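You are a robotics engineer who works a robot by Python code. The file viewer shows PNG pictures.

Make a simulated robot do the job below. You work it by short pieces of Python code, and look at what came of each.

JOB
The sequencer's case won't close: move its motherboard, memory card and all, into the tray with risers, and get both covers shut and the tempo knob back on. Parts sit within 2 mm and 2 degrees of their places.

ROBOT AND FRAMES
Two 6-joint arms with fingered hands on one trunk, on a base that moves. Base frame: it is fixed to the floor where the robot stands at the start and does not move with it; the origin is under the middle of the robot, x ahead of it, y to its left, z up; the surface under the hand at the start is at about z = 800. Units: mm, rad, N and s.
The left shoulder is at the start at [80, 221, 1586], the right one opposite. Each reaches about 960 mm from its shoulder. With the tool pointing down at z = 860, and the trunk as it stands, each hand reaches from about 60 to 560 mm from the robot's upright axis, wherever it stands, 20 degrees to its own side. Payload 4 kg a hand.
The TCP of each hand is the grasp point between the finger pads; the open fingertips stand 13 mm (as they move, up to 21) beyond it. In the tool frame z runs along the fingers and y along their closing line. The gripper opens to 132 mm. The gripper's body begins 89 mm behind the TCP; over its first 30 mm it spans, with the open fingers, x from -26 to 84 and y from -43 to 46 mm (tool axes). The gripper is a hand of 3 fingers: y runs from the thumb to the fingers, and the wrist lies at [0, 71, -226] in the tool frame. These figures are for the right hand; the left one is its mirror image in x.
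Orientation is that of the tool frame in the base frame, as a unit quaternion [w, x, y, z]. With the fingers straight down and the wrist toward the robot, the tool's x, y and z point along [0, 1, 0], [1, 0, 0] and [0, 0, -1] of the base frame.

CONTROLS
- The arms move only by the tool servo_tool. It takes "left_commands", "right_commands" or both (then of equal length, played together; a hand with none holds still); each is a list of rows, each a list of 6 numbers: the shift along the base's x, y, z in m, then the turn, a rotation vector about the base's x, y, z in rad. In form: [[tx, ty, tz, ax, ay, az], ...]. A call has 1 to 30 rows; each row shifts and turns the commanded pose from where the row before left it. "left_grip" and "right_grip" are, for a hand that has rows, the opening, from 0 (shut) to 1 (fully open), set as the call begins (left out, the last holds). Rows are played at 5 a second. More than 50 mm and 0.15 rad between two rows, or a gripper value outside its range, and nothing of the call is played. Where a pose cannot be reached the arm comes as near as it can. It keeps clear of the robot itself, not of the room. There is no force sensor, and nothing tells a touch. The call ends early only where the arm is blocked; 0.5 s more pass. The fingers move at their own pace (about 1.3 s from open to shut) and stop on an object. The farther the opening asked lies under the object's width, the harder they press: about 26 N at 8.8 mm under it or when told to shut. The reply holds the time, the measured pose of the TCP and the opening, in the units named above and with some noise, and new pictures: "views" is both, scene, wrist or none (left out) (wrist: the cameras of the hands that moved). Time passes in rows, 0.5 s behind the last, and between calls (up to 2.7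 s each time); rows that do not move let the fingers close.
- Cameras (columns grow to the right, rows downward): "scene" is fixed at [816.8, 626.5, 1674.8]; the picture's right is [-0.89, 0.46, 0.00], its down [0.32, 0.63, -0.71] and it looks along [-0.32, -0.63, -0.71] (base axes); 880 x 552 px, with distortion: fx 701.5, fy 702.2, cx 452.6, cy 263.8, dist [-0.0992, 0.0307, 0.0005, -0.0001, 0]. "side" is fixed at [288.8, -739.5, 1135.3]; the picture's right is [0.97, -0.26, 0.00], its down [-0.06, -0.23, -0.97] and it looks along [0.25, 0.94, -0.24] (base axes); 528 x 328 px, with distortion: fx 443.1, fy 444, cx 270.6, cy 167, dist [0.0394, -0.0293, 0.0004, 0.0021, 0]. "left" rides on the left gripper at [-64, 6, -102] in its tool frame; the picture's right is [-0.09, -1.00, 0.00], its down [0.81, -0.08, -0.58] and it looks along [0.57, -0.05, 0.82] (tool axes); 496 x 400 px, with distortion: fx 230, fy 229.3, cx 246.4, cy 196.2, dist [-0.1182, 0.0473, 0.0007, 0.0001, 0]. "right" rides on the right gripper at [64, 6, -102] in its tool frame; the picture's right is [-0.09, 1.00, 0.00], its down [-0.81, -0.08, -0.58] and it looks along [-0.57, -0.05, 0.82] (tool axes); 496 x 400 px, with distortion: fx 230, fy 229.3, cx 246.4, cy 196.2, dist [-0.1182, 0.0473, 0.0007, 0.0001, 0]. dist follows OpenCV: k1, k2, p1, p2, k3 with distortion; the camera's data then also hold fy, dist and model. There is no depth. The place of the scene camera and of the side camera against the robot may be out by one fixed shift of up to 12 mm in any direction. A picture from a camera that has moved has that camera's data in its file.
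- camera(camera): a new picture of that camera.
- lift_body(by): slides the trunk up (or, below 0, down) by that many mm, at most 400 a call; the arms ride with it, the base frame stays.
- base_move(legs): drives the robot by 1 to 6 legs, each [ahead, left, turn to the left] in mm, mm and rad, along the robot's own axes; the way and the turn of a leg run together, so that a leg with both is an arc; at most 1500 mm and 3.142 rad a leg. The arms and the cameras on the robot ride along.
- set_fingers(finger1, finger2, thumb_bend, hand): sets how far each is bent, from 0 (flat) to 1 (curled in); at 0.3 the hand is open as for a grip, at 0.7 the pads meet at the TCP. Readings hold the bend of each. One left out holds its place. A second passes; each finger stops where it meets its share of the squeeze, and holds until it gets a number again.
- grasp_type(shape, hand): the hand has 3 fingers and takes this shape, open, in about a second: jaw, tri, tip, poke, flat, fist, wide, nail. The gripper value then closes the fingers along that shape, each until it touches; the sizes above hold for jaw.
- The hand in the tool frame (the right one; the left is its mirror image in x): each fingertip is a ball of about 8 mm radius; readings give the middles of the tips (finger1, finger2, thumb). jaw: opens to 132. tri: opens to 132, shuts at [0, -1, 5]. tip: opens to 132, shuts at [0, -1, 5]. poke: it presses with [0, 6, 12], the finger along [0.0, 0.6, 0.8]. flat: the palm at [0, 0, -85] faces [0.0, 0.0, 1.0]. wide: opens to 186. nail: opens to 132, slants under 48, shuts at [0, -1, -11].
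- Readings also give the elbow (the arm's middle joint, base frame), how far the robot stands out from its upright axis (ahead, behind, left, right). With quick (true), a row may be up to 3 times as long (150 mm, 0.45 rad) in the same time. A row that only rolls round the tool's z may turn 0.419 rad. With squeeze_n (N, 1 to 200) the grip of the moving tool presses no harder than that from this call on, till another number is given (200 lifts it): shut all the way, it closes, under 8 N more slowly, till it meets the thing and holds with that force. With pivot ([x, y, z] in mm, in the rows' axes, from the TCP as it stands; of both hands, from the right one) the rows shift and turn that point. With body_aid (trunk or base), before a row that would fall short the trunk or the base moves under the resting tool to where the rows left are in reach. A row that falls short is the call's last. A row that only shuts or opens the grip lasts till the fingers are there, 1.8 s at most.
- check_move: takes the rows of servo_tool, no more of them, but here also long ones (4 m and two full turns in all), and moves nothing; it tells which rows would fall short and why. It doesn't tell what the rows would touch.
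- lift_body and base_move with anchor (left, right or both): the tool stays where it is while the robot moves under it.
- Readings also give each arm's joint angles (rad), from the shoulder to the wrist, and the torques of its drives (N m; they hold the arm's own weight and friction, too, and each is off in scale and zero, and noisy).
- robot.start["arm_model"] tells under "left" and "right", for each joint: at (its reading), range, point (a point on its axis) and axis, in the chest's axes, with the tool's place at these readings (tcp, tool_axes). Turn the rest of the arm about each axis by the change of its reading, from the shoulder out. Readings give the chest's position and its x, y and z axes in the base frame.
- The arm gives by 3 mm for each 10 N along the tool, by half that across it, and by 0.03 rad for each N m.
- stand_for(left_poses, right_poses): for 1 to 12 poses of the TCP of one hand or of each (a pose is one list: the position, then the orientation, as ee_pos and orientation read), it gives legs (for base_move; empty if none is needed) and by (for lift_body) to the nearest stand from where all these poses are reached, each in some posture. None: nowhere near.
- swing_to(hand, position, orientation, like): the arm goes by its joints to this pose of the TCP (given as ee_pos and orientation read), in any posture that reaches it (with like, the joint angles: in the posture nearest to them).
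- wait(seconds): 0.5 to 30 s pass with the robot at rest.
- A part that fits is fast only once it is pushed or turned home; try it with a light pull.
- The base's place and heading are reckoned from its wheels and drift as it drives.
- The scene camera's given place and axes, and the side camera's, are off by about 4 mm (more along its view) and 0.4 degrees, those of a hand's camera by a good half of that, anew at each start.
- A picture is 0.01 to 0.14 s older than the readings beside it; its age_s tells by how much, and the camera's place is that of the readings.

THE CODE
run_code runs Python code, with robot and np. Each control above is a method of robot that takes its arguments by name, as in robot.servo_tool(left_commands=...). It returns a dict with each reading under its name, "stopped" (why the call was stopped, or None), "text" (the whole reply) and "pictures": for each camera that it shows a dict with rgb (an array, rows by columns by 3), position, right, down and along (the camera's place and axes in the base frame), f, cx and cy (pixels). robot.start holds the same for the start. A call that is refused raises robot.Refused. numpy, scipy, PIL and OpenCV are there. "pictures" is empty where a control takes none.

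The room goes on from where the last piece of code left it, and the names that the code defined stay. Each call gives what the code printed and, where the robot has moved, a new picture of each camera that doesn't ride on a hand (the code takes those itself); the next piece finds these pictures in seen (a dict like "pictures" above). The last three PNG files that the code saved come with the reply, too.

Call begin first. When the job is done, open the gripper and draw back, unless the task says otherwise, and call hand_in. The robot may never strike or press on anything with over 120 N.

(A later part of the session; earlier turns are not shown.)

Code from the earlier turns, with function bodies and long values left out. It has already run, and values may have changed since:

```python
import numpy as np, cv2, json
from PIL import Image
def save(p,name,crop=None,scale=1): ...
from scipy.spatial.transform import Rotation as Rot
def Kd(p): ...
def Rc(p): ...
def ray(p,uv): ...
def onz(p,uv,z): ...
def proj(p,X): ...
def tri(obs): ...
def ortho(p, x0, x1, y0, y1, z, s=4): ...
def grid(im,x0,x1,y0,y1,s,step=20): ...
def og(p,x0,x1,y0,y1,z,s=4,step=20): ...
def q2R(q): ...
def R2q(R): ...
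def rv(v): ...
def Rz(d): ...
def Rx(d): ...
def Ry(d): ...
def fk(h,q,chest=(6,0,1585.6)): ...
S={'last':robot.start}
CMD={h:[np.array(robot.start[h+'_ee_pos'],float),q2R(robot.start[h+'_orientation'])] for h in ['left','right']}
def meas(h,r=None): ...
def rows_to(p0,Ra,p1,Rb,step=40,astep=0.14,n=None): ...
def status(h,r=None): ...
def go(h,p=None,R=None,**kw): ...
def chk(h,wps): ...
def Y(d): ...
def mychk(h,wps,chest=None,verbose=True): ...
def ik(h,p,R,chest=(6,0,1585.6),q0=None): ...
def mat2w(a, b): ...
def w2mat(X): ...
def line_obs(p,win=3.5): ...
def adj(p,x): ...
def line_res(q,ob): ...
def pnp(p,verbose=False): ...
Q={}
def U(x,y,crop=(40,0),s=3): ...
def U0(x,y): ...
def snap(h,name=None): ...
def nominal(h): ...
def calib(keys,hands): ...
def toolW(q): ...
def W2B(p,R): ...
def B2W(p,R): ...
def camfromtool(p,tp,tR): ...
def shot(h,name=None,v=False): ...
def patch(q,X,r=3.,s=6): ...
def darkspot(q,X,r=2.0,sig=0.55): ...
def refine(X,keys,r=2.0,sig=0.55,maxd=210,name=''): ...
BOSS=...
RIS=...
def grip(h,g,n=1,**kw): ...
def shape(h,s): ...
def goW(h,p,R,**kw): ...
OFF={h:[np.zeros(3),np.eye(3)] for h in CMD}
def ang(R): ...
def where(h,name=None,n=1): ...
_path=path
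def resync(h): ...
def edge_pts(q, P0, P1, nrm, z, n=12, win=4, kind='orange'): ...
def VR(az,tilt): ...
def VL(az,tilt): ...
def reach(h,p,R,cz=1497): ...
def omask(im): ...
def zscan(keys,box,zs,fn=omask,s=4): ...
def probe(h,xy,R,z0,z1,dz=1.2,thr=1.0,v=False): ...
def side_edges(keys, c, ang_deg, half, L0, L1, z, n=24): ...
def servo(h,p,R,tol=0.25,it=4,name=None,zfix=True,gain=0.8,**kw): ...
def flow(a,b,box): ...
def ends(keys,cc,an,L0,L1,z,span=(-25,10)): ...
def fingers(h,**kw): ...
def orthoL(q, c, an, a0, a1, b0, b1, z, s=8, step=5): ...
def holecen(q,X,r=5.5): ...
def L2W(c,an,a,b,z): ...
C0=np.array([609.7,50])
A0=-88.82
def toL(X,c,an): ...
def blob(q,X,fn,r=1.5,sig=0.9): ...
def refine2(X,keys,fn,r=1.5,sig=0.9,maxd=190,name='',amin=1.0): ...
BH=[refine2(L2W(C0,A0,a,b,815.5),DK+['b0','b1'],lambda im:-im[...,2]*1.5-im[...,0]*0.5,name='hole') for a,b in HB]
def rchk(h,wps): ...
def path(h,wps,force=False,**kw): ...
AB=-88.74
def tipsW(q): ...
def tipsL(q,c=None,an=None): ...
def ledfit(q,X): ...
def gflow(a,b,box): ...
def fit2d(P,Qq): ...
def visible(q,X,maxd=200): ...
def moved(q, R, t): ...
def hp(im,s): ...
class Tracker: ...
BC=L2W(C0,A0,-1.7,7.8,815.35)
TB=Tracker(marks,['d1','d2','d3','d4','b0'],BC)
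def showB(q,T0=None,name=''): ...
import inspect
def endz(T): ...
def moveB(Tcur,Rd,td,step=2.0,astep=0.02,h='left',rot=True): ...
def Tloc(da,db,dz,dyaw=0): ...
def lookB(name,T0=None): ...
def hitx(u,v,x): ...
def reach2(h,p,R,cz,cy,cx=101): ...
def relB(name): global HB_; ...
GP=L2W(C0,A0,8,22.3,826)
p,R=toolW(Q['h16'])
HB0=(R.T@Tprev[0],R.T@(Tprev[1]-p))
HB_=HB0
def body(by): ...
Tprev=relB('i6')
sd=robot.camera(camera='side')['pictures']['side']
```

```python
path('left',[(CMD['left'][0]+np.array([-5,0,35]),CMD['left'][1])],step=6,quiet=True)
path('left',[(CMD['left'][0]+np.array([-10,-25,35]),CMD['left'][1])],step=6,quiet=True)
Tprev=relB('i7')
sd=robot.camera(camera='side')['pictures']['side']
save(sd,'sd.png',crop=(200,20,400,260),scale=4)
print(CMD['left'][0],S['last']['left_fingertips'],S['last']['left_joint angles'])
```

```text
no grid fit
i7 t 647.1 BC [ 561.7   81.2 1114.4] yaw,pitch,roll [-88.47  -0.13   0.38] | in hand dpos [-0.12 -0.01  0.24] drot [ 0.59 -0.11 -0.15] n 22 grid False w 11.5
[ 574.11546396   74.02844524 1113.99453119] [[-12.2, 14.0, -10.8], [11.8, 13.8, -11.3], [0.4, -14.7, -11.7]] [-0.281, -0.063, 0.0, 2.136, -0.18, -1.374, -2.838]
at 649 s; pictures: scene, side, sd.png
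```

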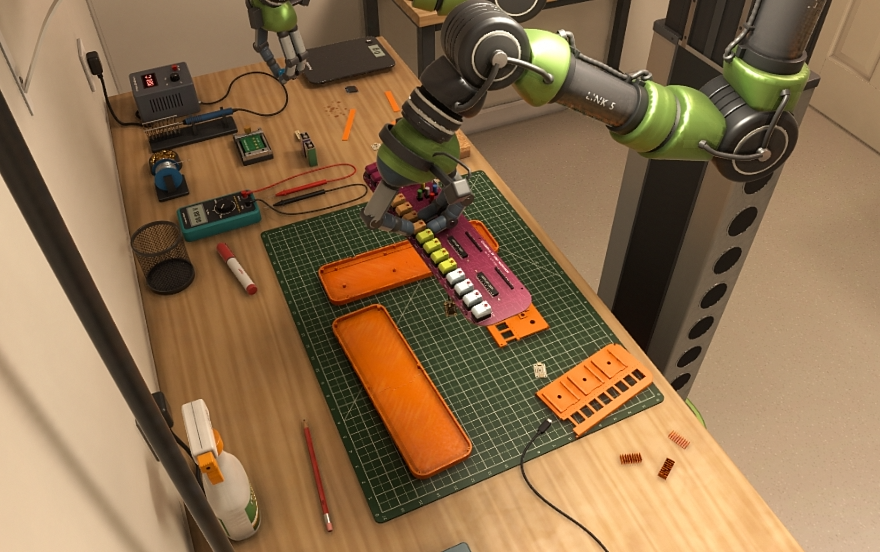

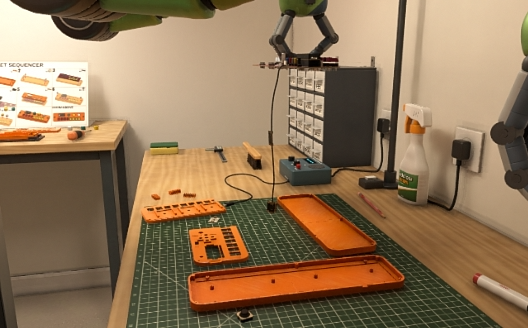

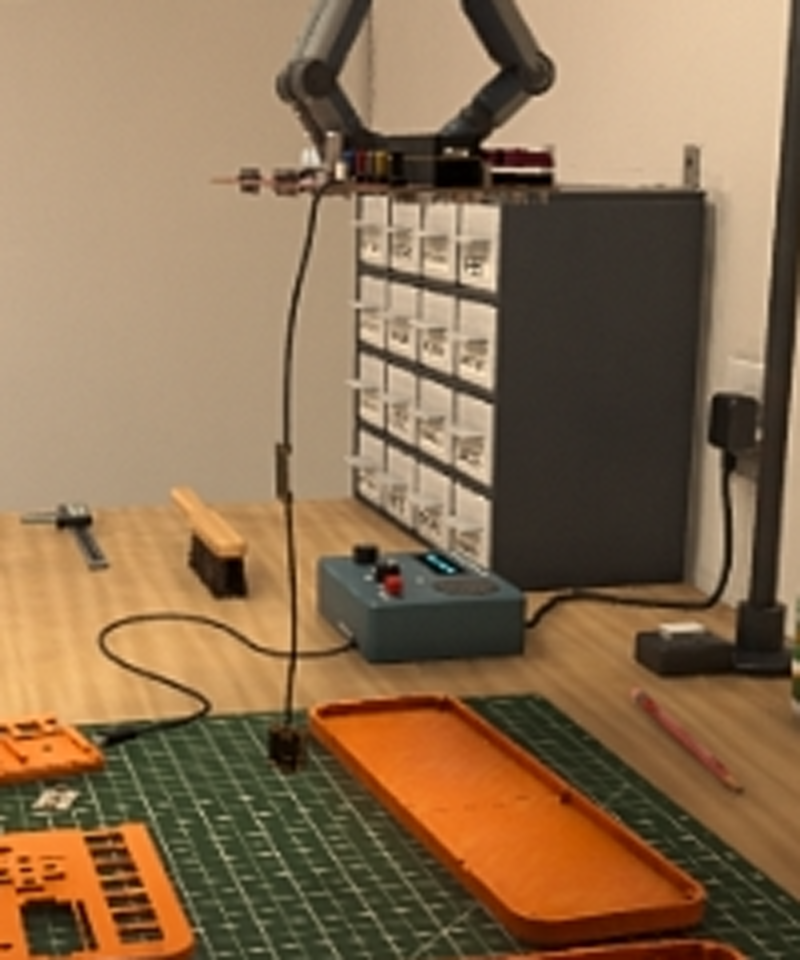

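```python
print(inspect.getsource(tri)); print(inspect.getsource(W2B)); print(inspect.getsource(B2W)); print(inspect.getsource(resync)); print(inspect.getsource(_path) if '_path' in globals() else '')
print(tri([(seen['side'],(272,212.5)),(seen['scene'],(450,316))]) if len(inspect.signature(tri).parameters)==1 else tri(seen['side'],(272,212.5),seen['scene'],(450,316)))
```

```text
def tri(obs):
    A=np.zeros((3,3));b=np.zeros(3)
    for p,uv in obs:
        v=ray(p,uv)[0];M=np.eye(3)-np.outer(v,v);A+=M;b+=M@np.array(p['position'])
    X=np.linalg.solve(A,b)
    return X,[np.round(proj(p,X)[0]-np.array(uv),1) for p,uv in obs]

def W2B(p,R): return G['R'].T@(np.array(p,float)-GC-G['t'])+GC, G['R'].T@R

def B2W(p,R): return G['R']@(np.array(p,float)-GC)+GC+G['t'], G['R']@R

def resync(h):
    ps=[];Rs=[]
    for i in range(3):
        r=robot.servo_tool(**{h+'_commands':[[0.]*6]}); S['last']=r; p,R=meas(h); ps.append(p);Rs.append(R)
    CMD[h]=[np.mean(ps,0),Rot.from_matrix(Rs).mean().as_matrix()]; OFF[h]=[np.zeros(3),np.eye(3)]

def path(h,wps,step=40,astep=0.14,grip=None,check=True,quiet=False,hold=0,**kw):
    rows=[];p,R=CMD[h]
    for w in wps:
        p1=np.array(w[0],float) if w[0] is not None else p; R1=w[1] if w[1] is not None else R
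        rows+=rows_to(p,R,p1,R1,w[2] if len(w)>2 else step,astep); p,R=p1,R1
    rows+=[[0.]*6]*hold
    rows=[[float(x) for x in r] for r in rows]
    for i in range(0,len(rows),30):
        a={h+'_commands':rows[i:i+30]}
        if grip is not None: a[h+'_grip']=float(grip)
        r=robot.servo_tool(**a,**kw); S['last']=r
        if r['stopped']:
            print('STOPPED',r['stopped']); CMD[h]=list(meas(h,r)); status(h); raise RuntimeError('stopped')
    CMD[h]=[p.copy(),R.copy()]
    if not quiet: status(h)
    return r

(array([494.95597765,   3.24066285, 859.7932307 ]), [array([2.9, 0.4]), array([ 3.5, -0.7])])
at 649 s; pictures: none, as the robot has not moved
```

```python
r=robot.base_move(legs=[[0,-100,0]]); S['last']=r
print(r['stopped'],r['robot x, y, heading'],r['chest position'],r['left_ee_pos'],r['right_ee_pos'])
resync('left'); resync('right')
Tprev=relB('i8')
print(CMD['left'][0], ang(CMD['left'][1]@Y(-178.7).T))
```

```text
None [99.8, -147.3, 0.005] [101.5, -147.0, 1584.6] [575.8, -22.8, 1114.8] [577.9, -596.0, 1035.2]
no grid fit
i8 t 656.1 BC [ 561.2  -15.6 1113.5] yaw,pitch,roll [-88.41  -0.48   0.15] | in hand dpos [-0.15 -0.2   0.12] drot [ 0.12  0.15 -0.24] n 23 grid False w 11.6
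[ 575.36666667  -24.86666667 1114.7       ] [-2.42 -1.49  0.89]
at 656 s; pictures: scene, side
```

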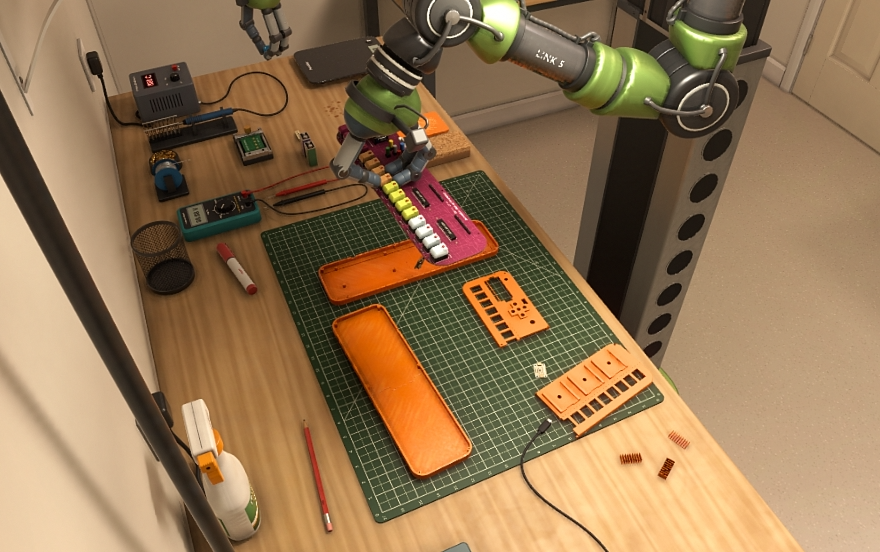

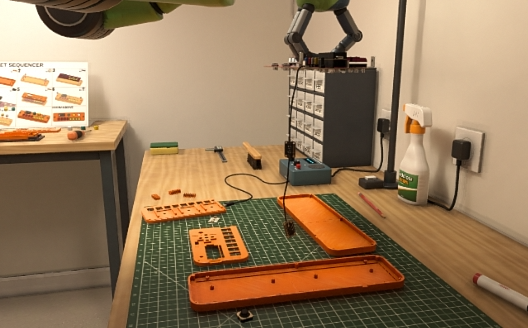

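```python
CONN0=L2W(C0,A0,86.5,-38,815.35)
def Tconn(yaw,c):
    R=Rz(yaw-AB); return R,np.array(c,float)-R@CONN0
def handfor(T):
    Rh=T[0]@HB_[0].T; return T[1]-Rh@HB_[1],Rh
def wpB(T):
    p,R=W2B(*handfor(T)); return (p+OFF['left'][0],OFF['left'][1]@R)
PATH=[(-75,(480,-190,1112)),(-60,(430,-280,1110)),(-58,(430,-282,1060)),(-40,(470,-290,1000)),(-20,(520,-295,940)),(-2.4,(565,-292,885)),(-2.4,(570,-260,850)),(-2.4,(570,-214,835))]
for yw,c in PATH:
    p,R=wpB(Tconn(yw,c)); e,m,qq=reach2('left',p,R,1584.6,-147); print(yw,c,p.round(0),round(e,1),round(m,2))
print(rchk('left',[wpB(Tconn(*x)) for x in PATH]))
path('left',[wpB(Tconn(*x)) for x in PATH[:2]],step=9,astep=0.025,quiet=True)
r=robot.wait(seconds=1.5); S['last']=r
Tprev=relB('i9')
```

```text
-75 (480, -190, 1112) [ 518.  -99. 1113.] 0.0 0.41
-60 (430, -280, 1110) [ 444. -183. 1111.] 0.0 0.15
-58 (430, -282, 1060) [ 440. -185. 1061.] 0.0 0.23
-40 (470, -290, 1000) [ 450. -194. 1001.] 0.0 0.16
-20 (520, -295, 940) [ 468. -212.  941.] 0.0 0.12
-2.4 (565, -292, 885) [ 490. -229.  886.] 0.0 0.2
-2.4 (570, -260, 850) [ 495. -197.  851.] 0.0 0.31
-2.4 (570, -214, 835) [ 495. -151.  836.] 0.0 0.35
(True, 'every row is in reach\nleft fingertips at the last pose, as now bent (base frame): [[481.0, -165.0, 846.0], [505.0, -166.0, 847.0], [494.0, -138.0, 848.0]]')
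i9 t 666.8 BC [ 425.  -183.4 1109.1] yaw,pitch,roll [-60.6    1.38   0.34] | in hand dpos [-0.14 -0.16  0.17] drot [ 0.32 -0.81  0.04] n 18 grid True w 11.8
at 667 s; pictures: scene, side
```

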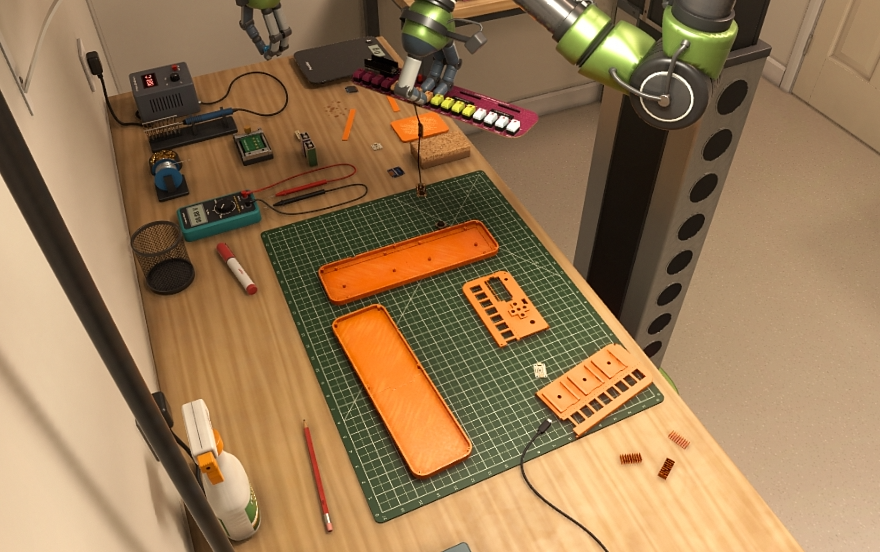

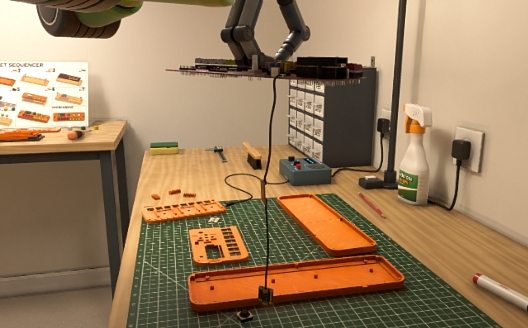

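```python
print(tri([(seen['side'],(266,303)),(seen['scene'],(421,196))]))
save(seen['side'],'sd.png',crop=(160,40,380,100),scale=6)
path('left',[wpB(Tconn(*x)) for x in PATH[2:4]],step=8,astep=0.025,quiet=True)
Tprev=relB('i10')
```

```text
(array([ 409.42631071, -282.84684938,  853.7573517 ]), [array([3.8, 0.5]), array([ 2.4, -0.5])])
i10 t 671.8 BC [ 431.2 -200.2 1001. ] yaw,pitch,roll [-40.59   0.09  -0.26] | in hand dpos [-0.15 -0.14  0.3 ] drot [-0.06 -0.58  0.06] n 16 grid True w 11.8
at 672 s; pictures: scene, side, sd.png
```

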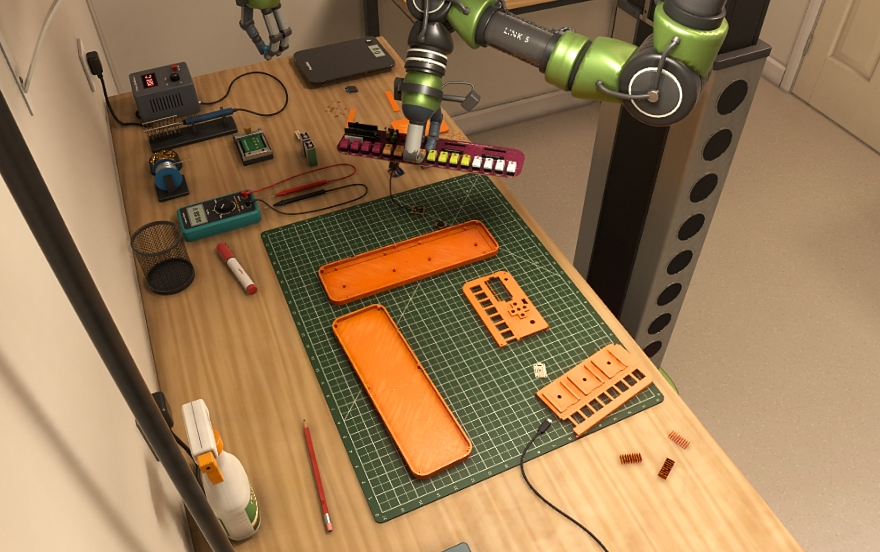

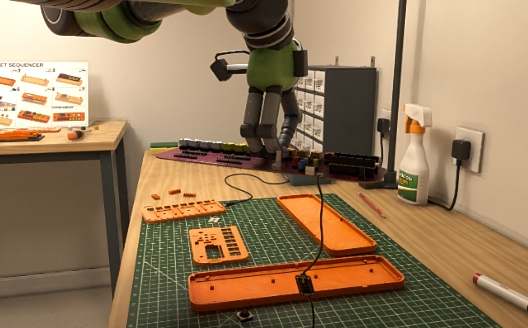

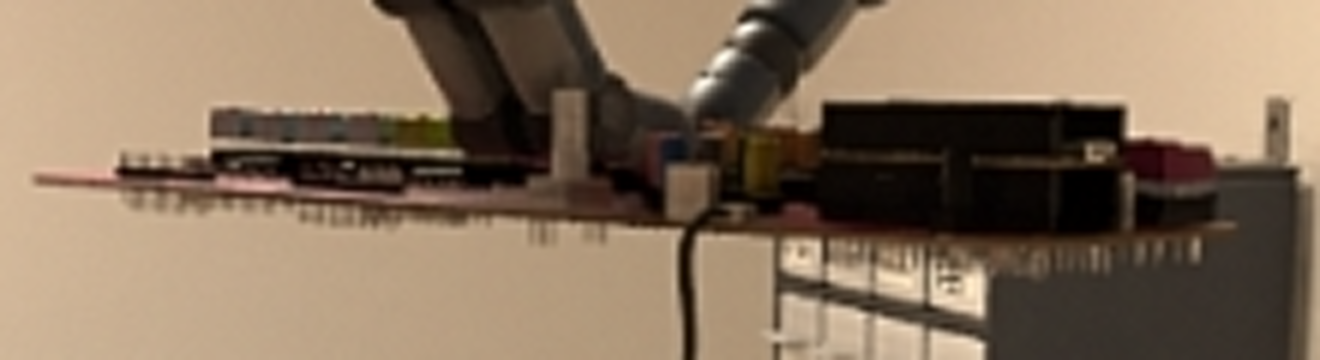

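```python
path('left',[wpB(Tconn(*x)) for x in PATH[4:6]],step=8,astep=0.025,quiet=True)
Tprev=relB('i11')
save(Q['i11'],'i11.png',scale=2)
```

```text
i11 t 677.9 BC [ 478.3 -244.9  885.1] yaw,pitch,roll [-2.4  -0.91 -0.01] | in hand dpos [-0.15 -0.02  0.69] drot [ 0.06  0.5  -0.3 ] n 19 grid True w 11.7
at 678 s; pictures: scene, side, i11.png
```

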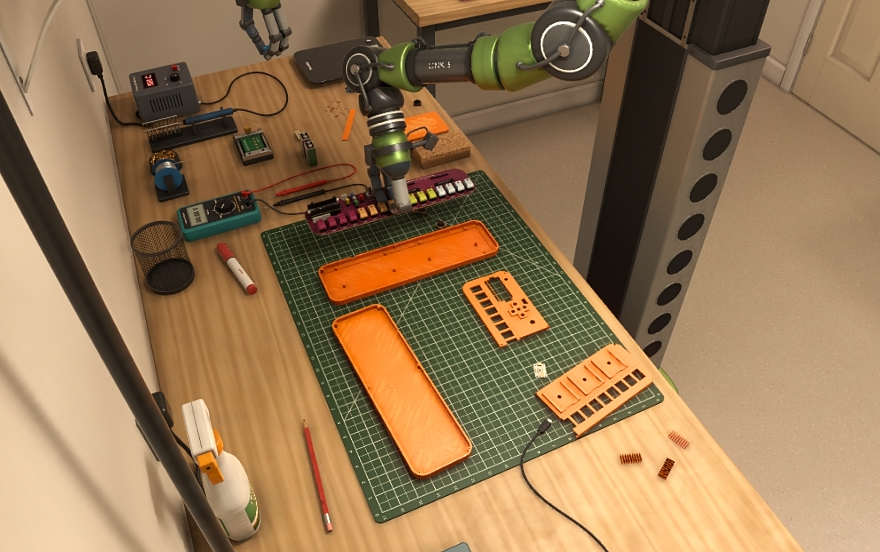

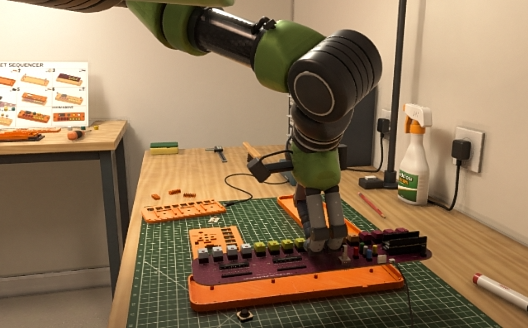

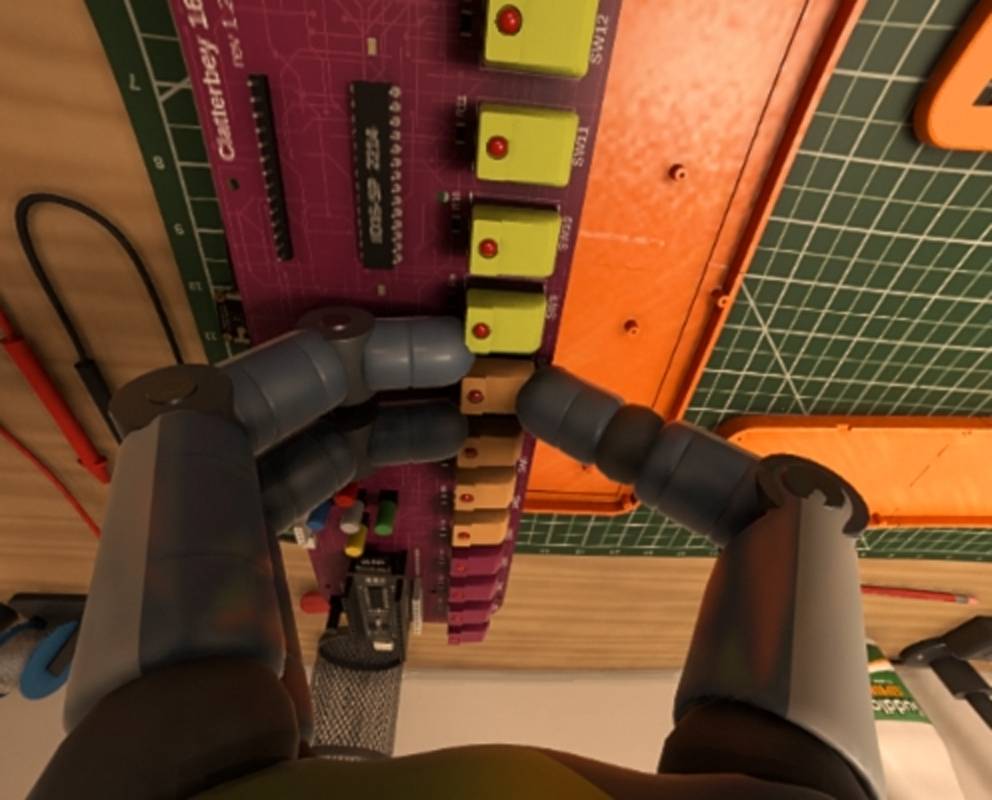

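```python
def overlay(q,pts,name,crop=None,scale=3,col=(0,255,255)):
    big=cv2.resize(np.array(q['rgb']),None,fx=scale,fy=scale,interpolation=cv2.INTER_CUBIC)
    for P in pts:
        u=proj(q,np.array(P,float))[0]
        cv2.drawMarker(big,(int(round((u[0]+.5)*scale-.5)),int(round((u[1]+.5)*scale-.5))),col,cv2.MARKER_CROSS,7,1)
    if crop: big=big[crop[1]*scale:crop[3]*scale,crop[0]*scale:crop[2]*scale]
    Image.fromarray(big).save(name)
print(RIS,BOSS,BH)
rl=list(RIS.values()) if isinstance(RIS,dict) else list(RIS); bl=list(BOSS.values()) if isinstance(BOSS,dict) else list(BOSS)
overlay(Q['i11'],rl+bl,'ov.png',crop=(260,40,440,280),scale=5)
path('left',[wpB(Tconn(*x)) for x in PATH[6:]],step=6,astep=0.025,quiet=True)
Tprev=relB('i12')
save(Q['i12'],'i12.png',scale=2)
sd=robot.camera(camera='side')['pictures']['side']
save(sd,'sd.png',crop=(170,220,450,328),scale=5)
```

```text
[array([ 610.39417634, -142.80020139,  812.24342814]), array([ 606.53371231, -170.07280589,  812.16941825]), array([ 604.57898751, -213.96393636,  812.27428078]), array([ 516.58846645, -166.227461  ,  812.16554783]), array([ 514.70375047, -210.1153703 ,  812.36572273]), array([ 450.69565058, -163.35636088,  812.15083898]), array([ 450.5279069 , -208.67329811,  808.25928528]), array([ 360.77119439, -159.61542391,  812.08155984]), array([ 359., -202.,  811.]), array([ 358.10425028, -131.95443717,  812.05182678])] [array([ 631.31167637, -142.10058941,  816.14128444]), array([ 627.3, -216.3,  817. ]), array([ 497.76178052, -132.47391645,  816.01389709]), array([ 493.71678428, -216.29952488,  816.03016641]), array([ 334.4, -204.2,  817. ])] [array([614.99082412, 174.7665206 , 815.36756002]), array([570.74472011, 173.77970557, 815.42033991]), array([616.94642867,  84.79187813, 815.18314691]), array([572.75604493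,  83.90868059, 815.55651971]), array([618.05565167,  18.76468357, 815.75316388]), array([574.43598924,  17.94885037, 815.20967914]), array([617.32839915, -67.45147057, 822.19291528]), array([576.33681302, -72.72751415, 813.7870349 ])]
i12 t 682.1 BC [ 483.3 -167.3  835.1] yaw,pitch,roll [-2.81  0.29 -0.72] | in hand dpos [-0.11 -0.22  0.71] drot [-0.61  0.26  0.02] n 17 grid True w 11.0
at 682 s; pictures: scene, side, ov.png, i12.png, sd.png
```

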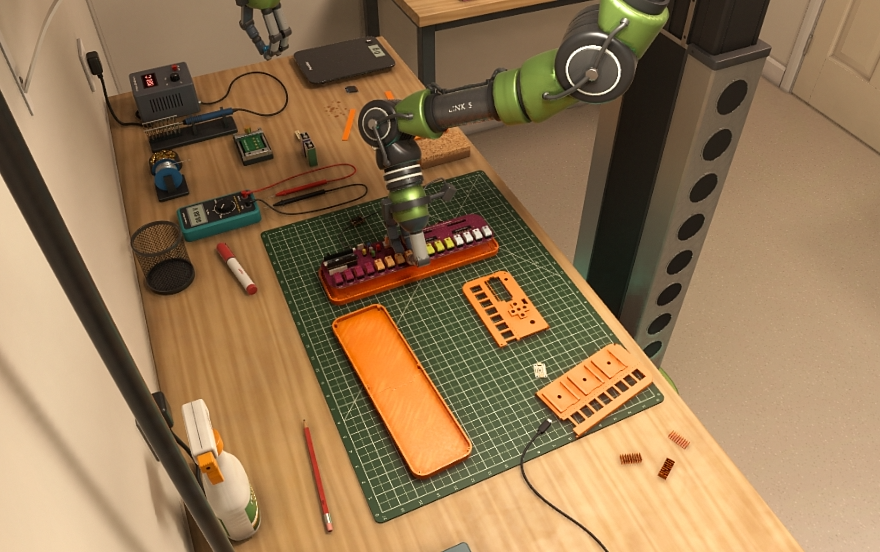

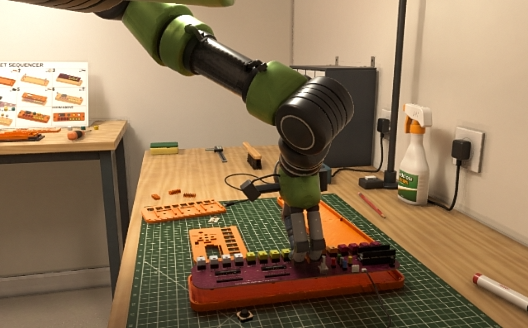

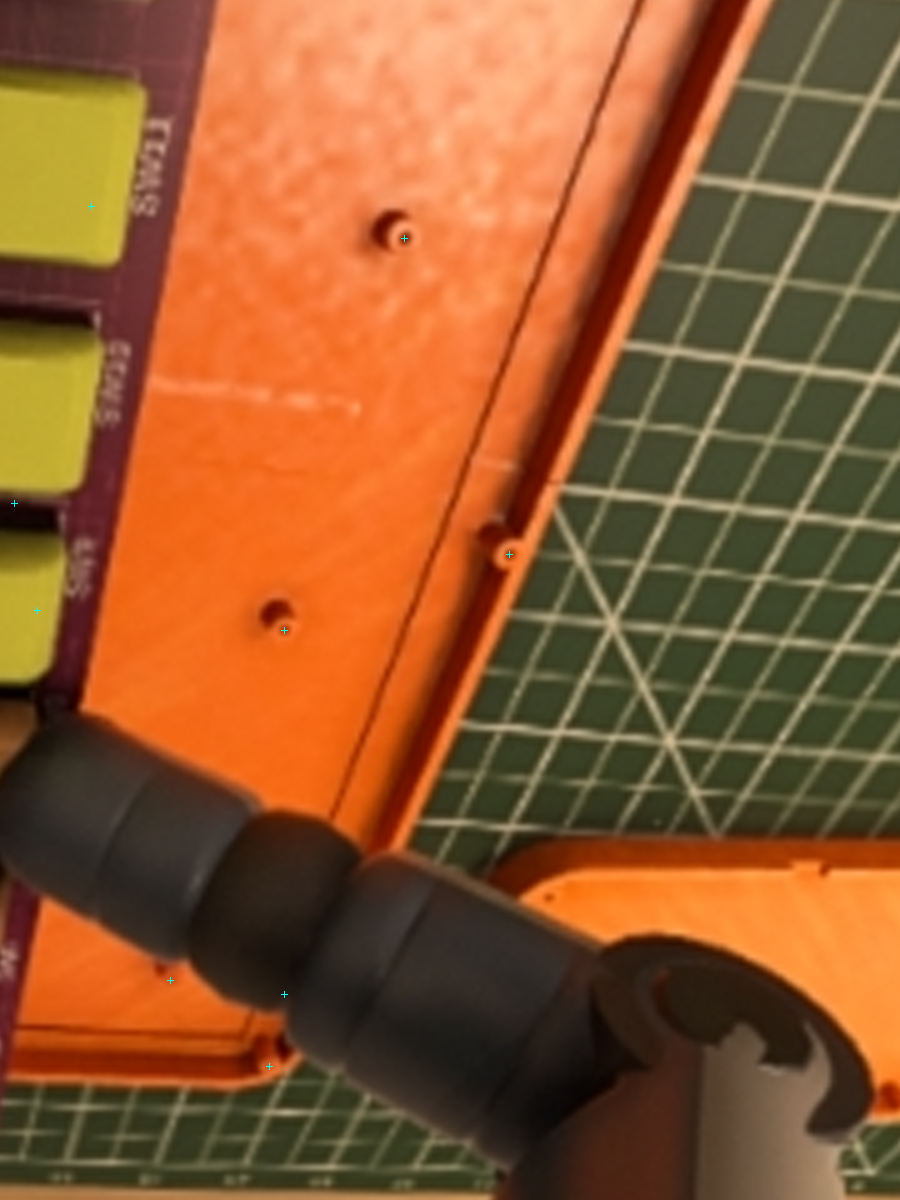

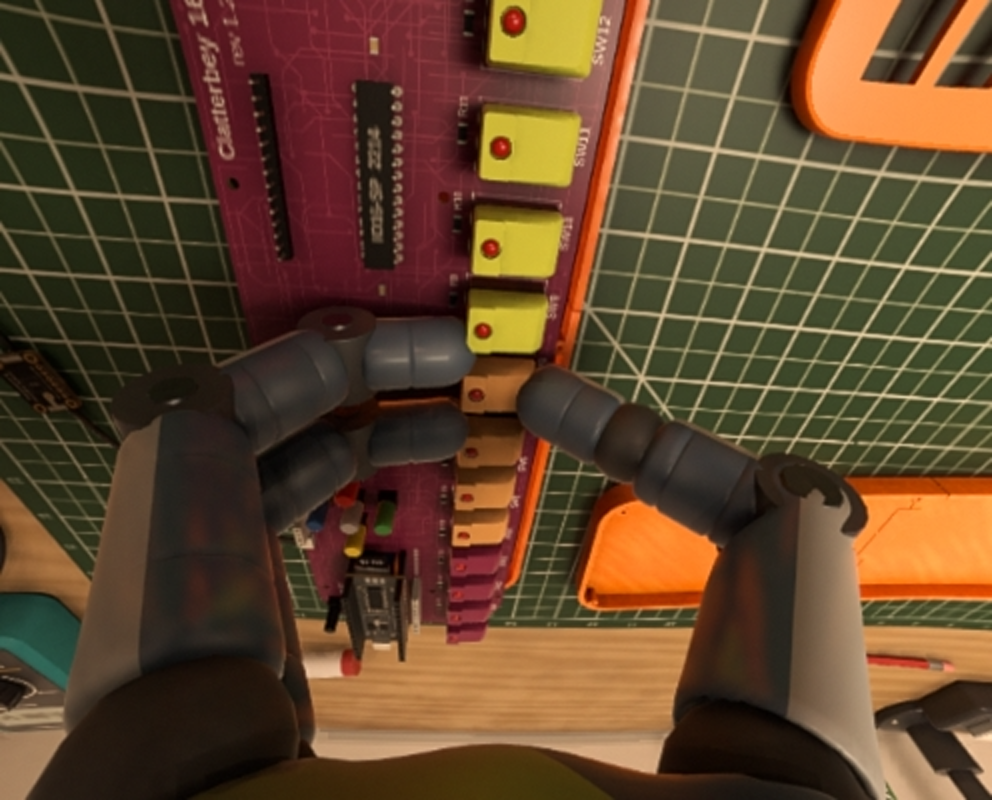

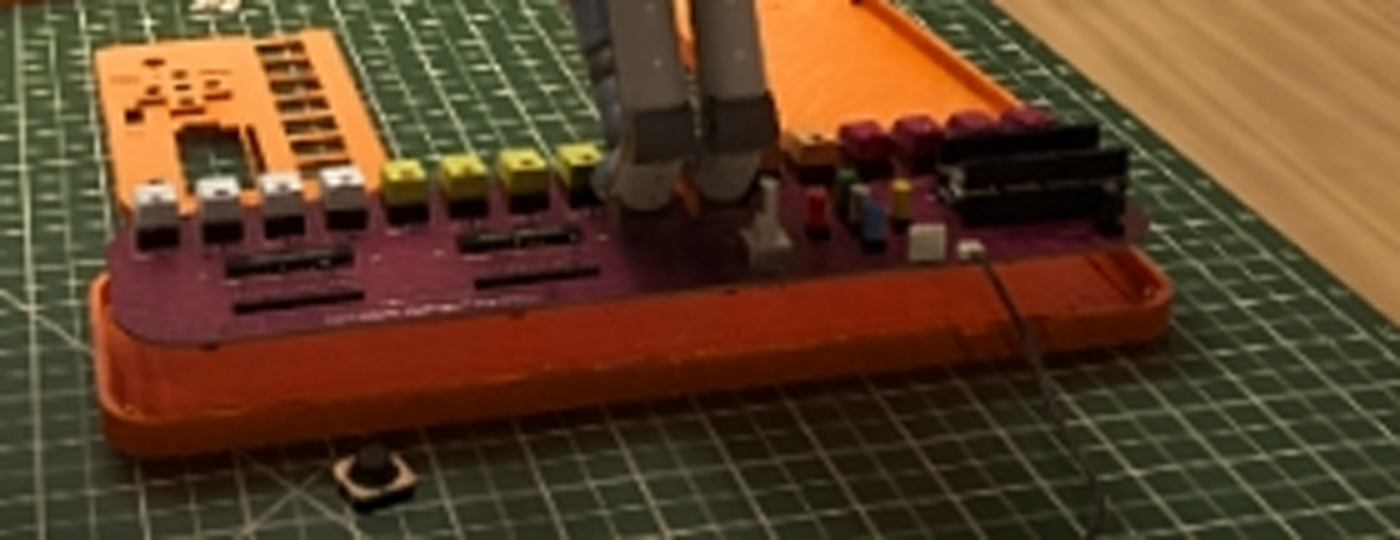

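```python
src=np.array([BH[0],BH[2],BH[4],BH[5]])[:,:2]; dst=np.array([RIS[7],RIS[5],RIS[3],RIS[4]])[:,:2]
ms,md=src.mean(0),dst.mean(0); H=(src-ms).T@(dst-md); th=np.degrees(np.arctan2(H[0,1]-H[1,0],H[0,0]+H[1,1]))
RF=Rz(th); tF=np.r_[md,813.75]-RF@np.r_[ms,815.35]
print('rot',th,'BC ->',RF@BC+tF,'res',np.round((np.c_[src,np.full(4,815.35)]@RF.T+tF)[:,:2]-dst,2))
def errF(T):
    c=T[0]@BC+T[1]-(RF@BC+tF); w=np.degrees(Rot.from_matrix(T[0]@RF.T).as_rotvec())
    ez=[round(float((T[0]@L2W(C0,A0,a,b,815.35)+T[1])[2]-813.75),2) for a,b in [(-125,-14),(121,-14),(0,-36),(0,8)]]
    print('    err xyz',np.round(c,2),'rot xyz',np.round(w,2),'z at ends/sides',ez)
    return c,w
def TF(dz): return RF,tF+np.array([0,0,dz])
errF(Tprev)
for dz,nm in [(12,'j0'),(7,'j1'),(5,'j2')]:
    moveB(Tprev,*TF(dz),step=3)
    Tprev=relB(nm); errF(Tprev)
save(Q['j2'],'j2.png',scale=2)
sd=robot.camera(camera='side')['pictures']['side']
save(sd,'sd.png',crop=(170,220,450,328),scale=5)
```

```text
rot 86.3912119824529 BC -> [ 483.56823904 -164.89289203  813.75      ] res [[-0.02 -0.01]
 [-0.03  0.02]
 [ 0.05 -0.16]
 [ 0.    0.15]]
    err xyz [-0.25 -2.42 21.37] rot xyz [-0.7   0.32 -0.38] z at ends/sides [22.26, 21.02, 21.91, 21.36]
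j0 t 683.6 BC [ 483.3 -164.3  825.8] yaw,pitch,roll [-2.81  0.12 -0.23] | in hand dpos [-0.12 -0.22  0.73] drot [-0.66  0.29  0.02] n 17 grid True w 11.0
    err xyz [-0.26  0.62 12.04] rot xyz [-0.23  0.13 -0.39] z at ends/sides [12.39, 11.86, 12.21, 12.03]
j1 t 684.9 BC [ 483.3 -164.4  820.9] yaw,pitch,roll [-2.3  -0.02  0.36] | in hand dpos [-0.13 -0.25  0.71] drot [-0.71  0.27  0.02] n 17 grid True w 11.0
    err xyz [-0.24  0.45  7.1 ] rot xyz [ 0.36 -0.04  0.12] z at ends/sides [6.91, 7.02, 6.83, 7.1]
j2 t 686.7 BC [ 482.8 -164.   818.5] yaw,pitch,roll [-2.47 -0.93 -2.5 ] | in hand dpos [-1.05 -2.63  2.86] drot [-2.98  0.98  0.17] n 5 grid True w 0.0
    err xyz [-0.76  0.9   4.78] rot xyz [-2.54 -0.82 -0.07] z at ends/sides [3.73, 7.72, 6.72, 4.8]
at 687 s; pictures: scene, side, j2.png, sd.png
```

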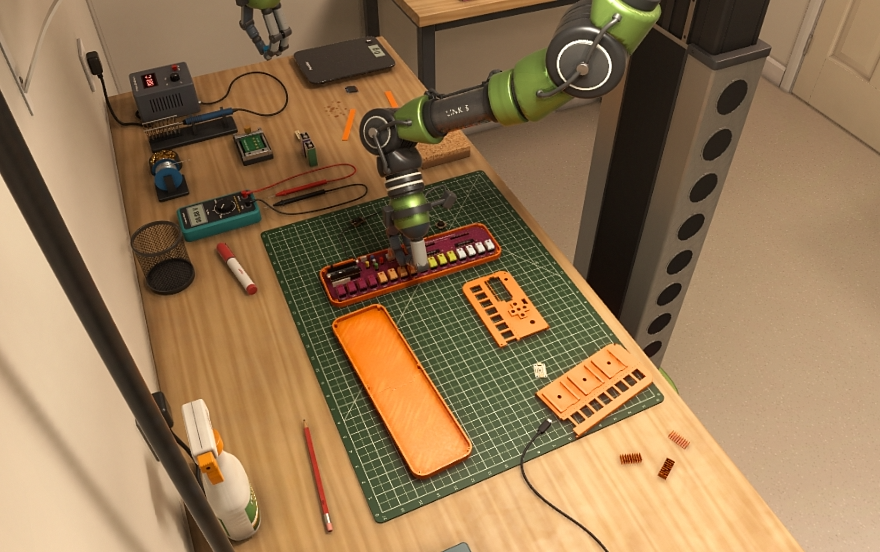

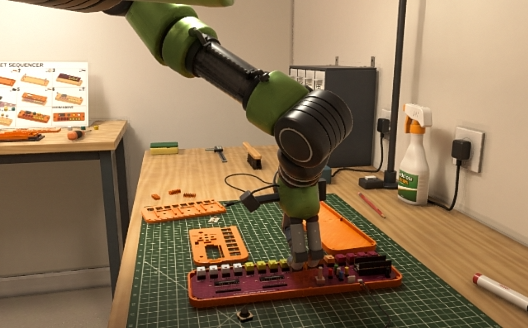

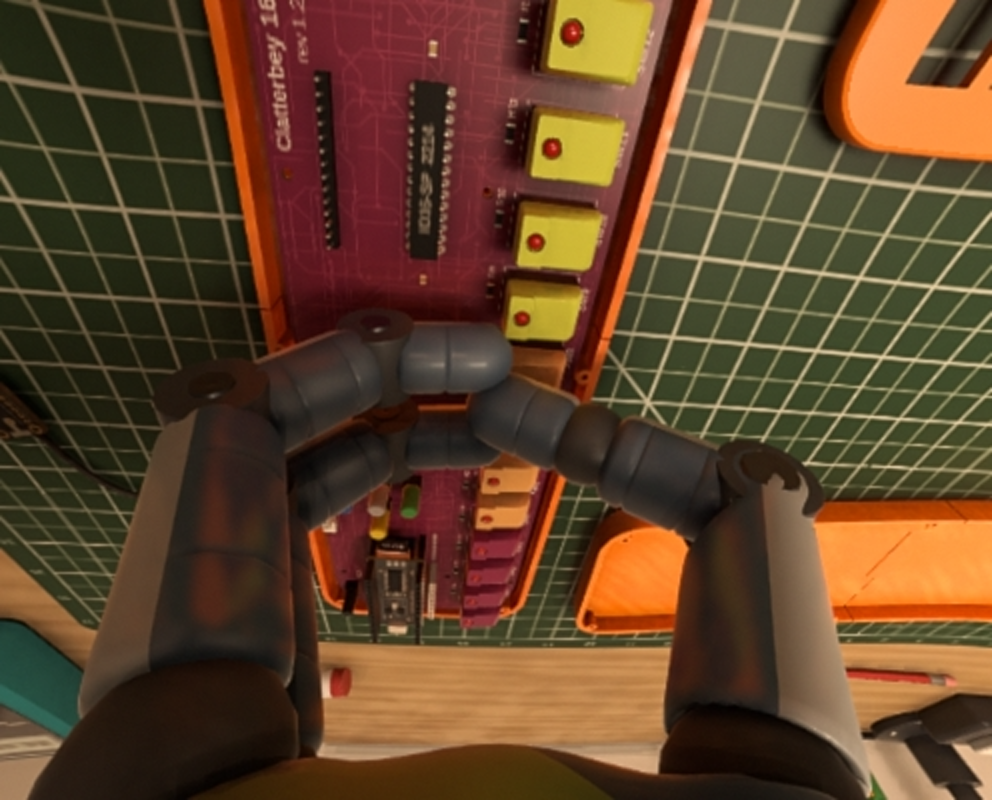

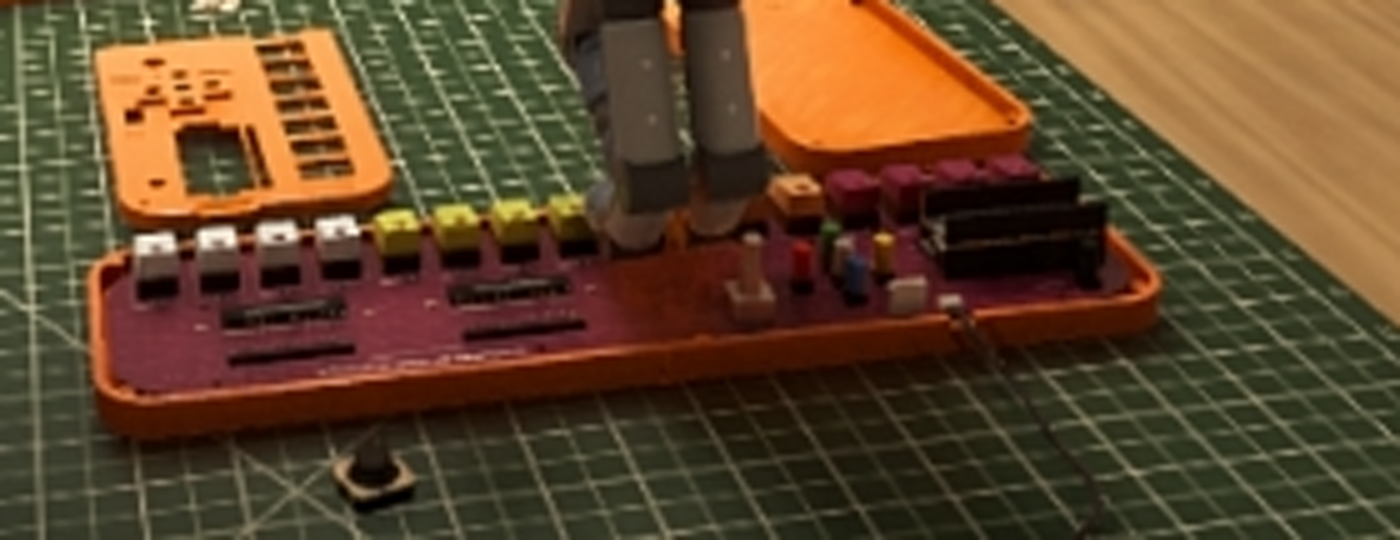

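```python
print(S['last']['left_fingertips'])
q=shot('left','j3'); p,R=toolW(q); print(p)
path('left',[(CMD['left'][0]+np.array([0,0,45]),CMD['left'][1])],step=8,quiet=True)
grip('left',0.7,2,squeeze_n=10)
q=shot('left','j4'); print(toolW(q)[0])
save(q,'j4.png',scale=2)
sd=robot.camera(camera='side')['pictures']['side']
save(sd,'sd.png',crop=(170,220,450,328),scale=5)
```

```text
[[-11.7, 5.0, -13.3], [12.0, 4.5, -13.0], [-0.6, -1.7, -16.3]]
[ 493.88391507 -151.99455715  821.06831896]
left g 0.70 w 92.4 [[-11.7, 54.4, 4.7], [11.7, 53.9, 5.7], [0.0, -54.8, 4.4]] [0.42, 0.42, 0.42] None
[ 493.87669968 -150.89873867  865.53648859]
at 691 s; pictures: scene, side, j4.png, sd.png
```

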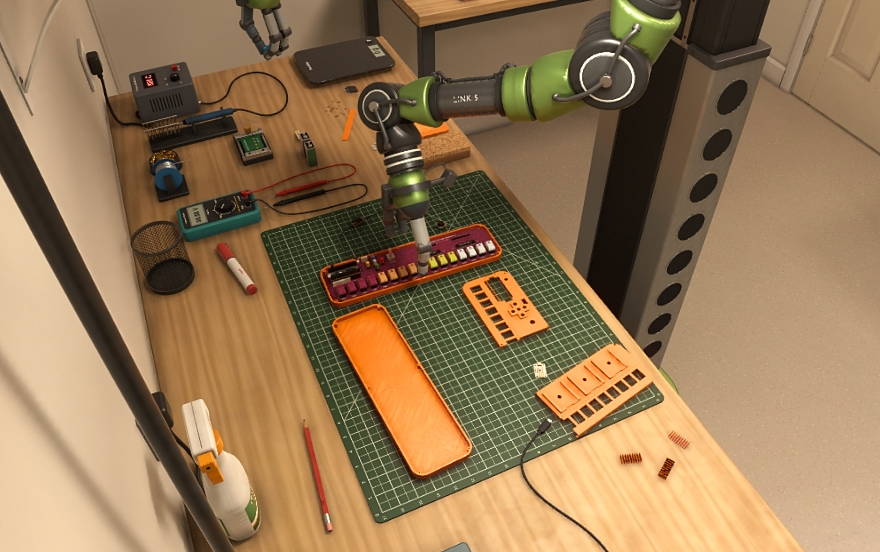

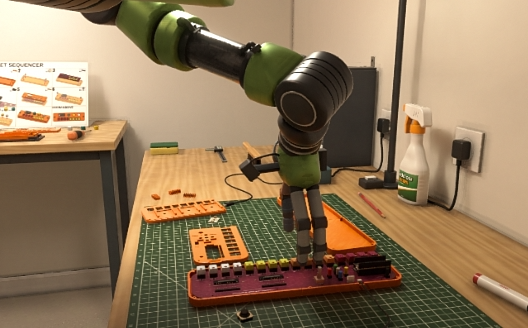

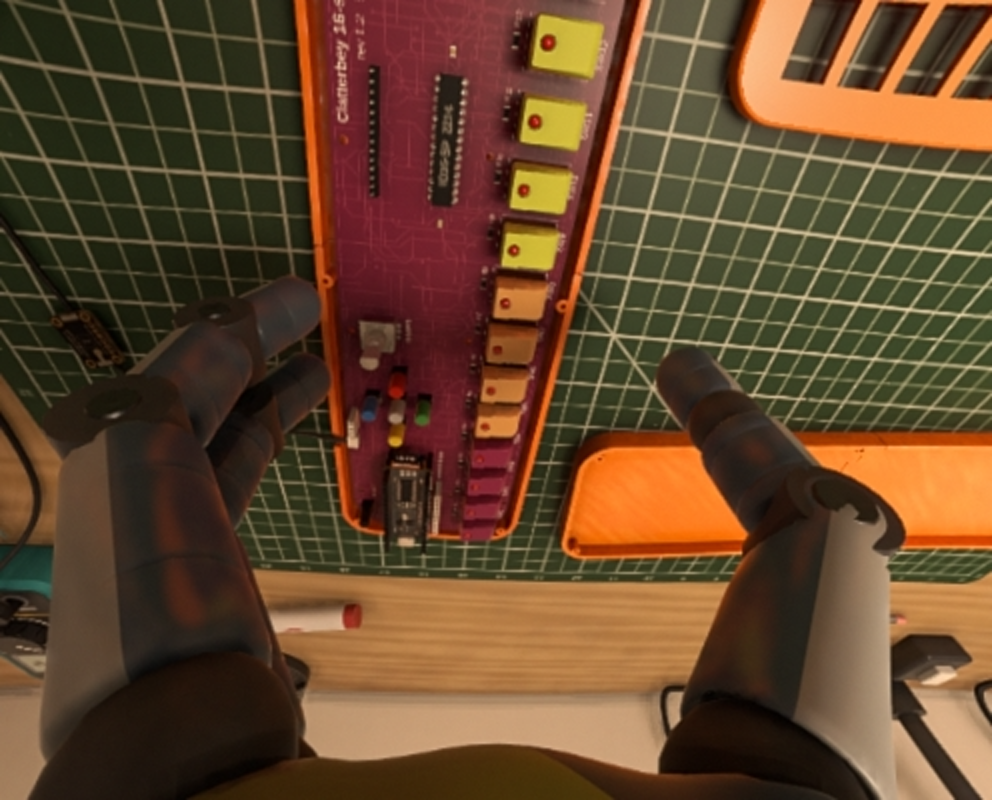

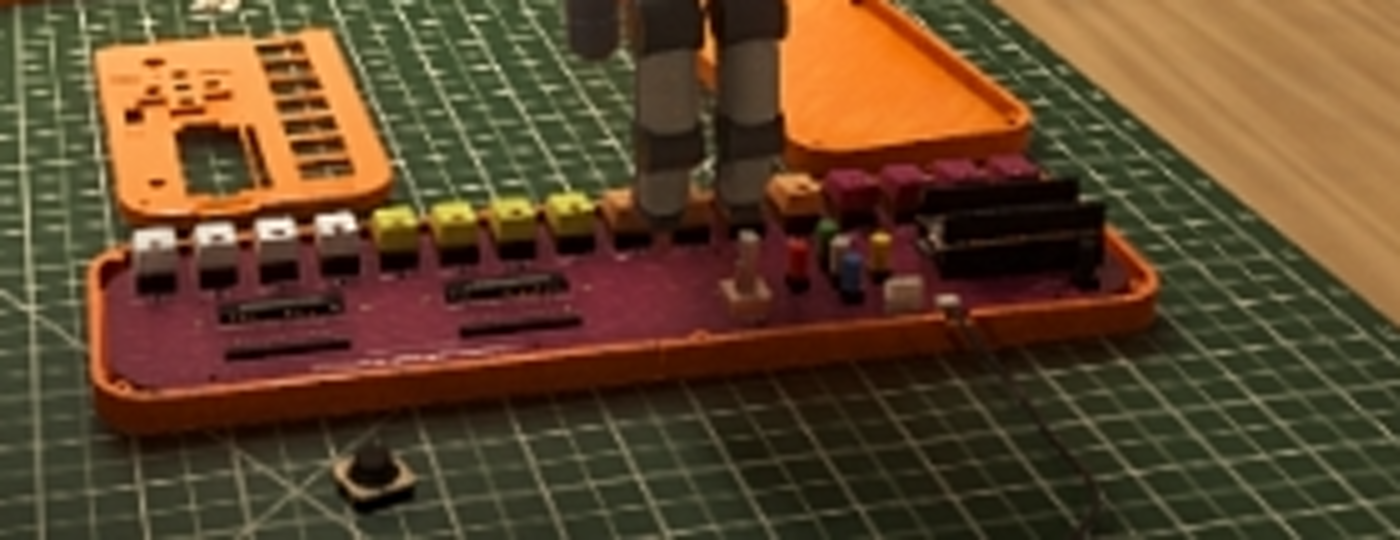

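```python
def saveim(im,name):
    (im if isinstance(im,Image.Image) else Image.fromarray(np.asarray(im).astype('u1'))).save(name)
grip('left',1.0,1)
for nm,p,yw in [('j5',(400,-165,865),-92.4),('j6',(560,-170,865),-92.4),('j7',(630,-170,875),-110)]:
    goW('left',p,Y(yw),quiet=True,step=30)
    q=shot('left',nm); print(nm,q['ok'],toolW(q)[0].round(1))
ims=[np.asarray(og(Q[k],x0,x1,-230,-110,816,6,10)) for k,x0,x1 in [('j5',320,440),('j4',420,540),('j6',480,600),('j7',540,660)]]
saveim(np.vstack([np.hstack(ims[:2]),np.hstack(ims[2:])]),'o.png')
save(Q['j7'],'j7.png',scale=2)
```

```text
left g 1.00 w 130.5 [[-11.2, 72.7, 5.0], [11.4, 72.8, 4.9], [-0.2, -74.6, 4.3]] [0.31, 0.31, 0.31] None
j5 True [ 400.2 -166.9  866.2]
j6 True [ 557.6 -173.2  865. ]
j7 True [ 628.9 -173.6  874.2]
at 698 s; pictures: scene, side, o.png, j7.png
```

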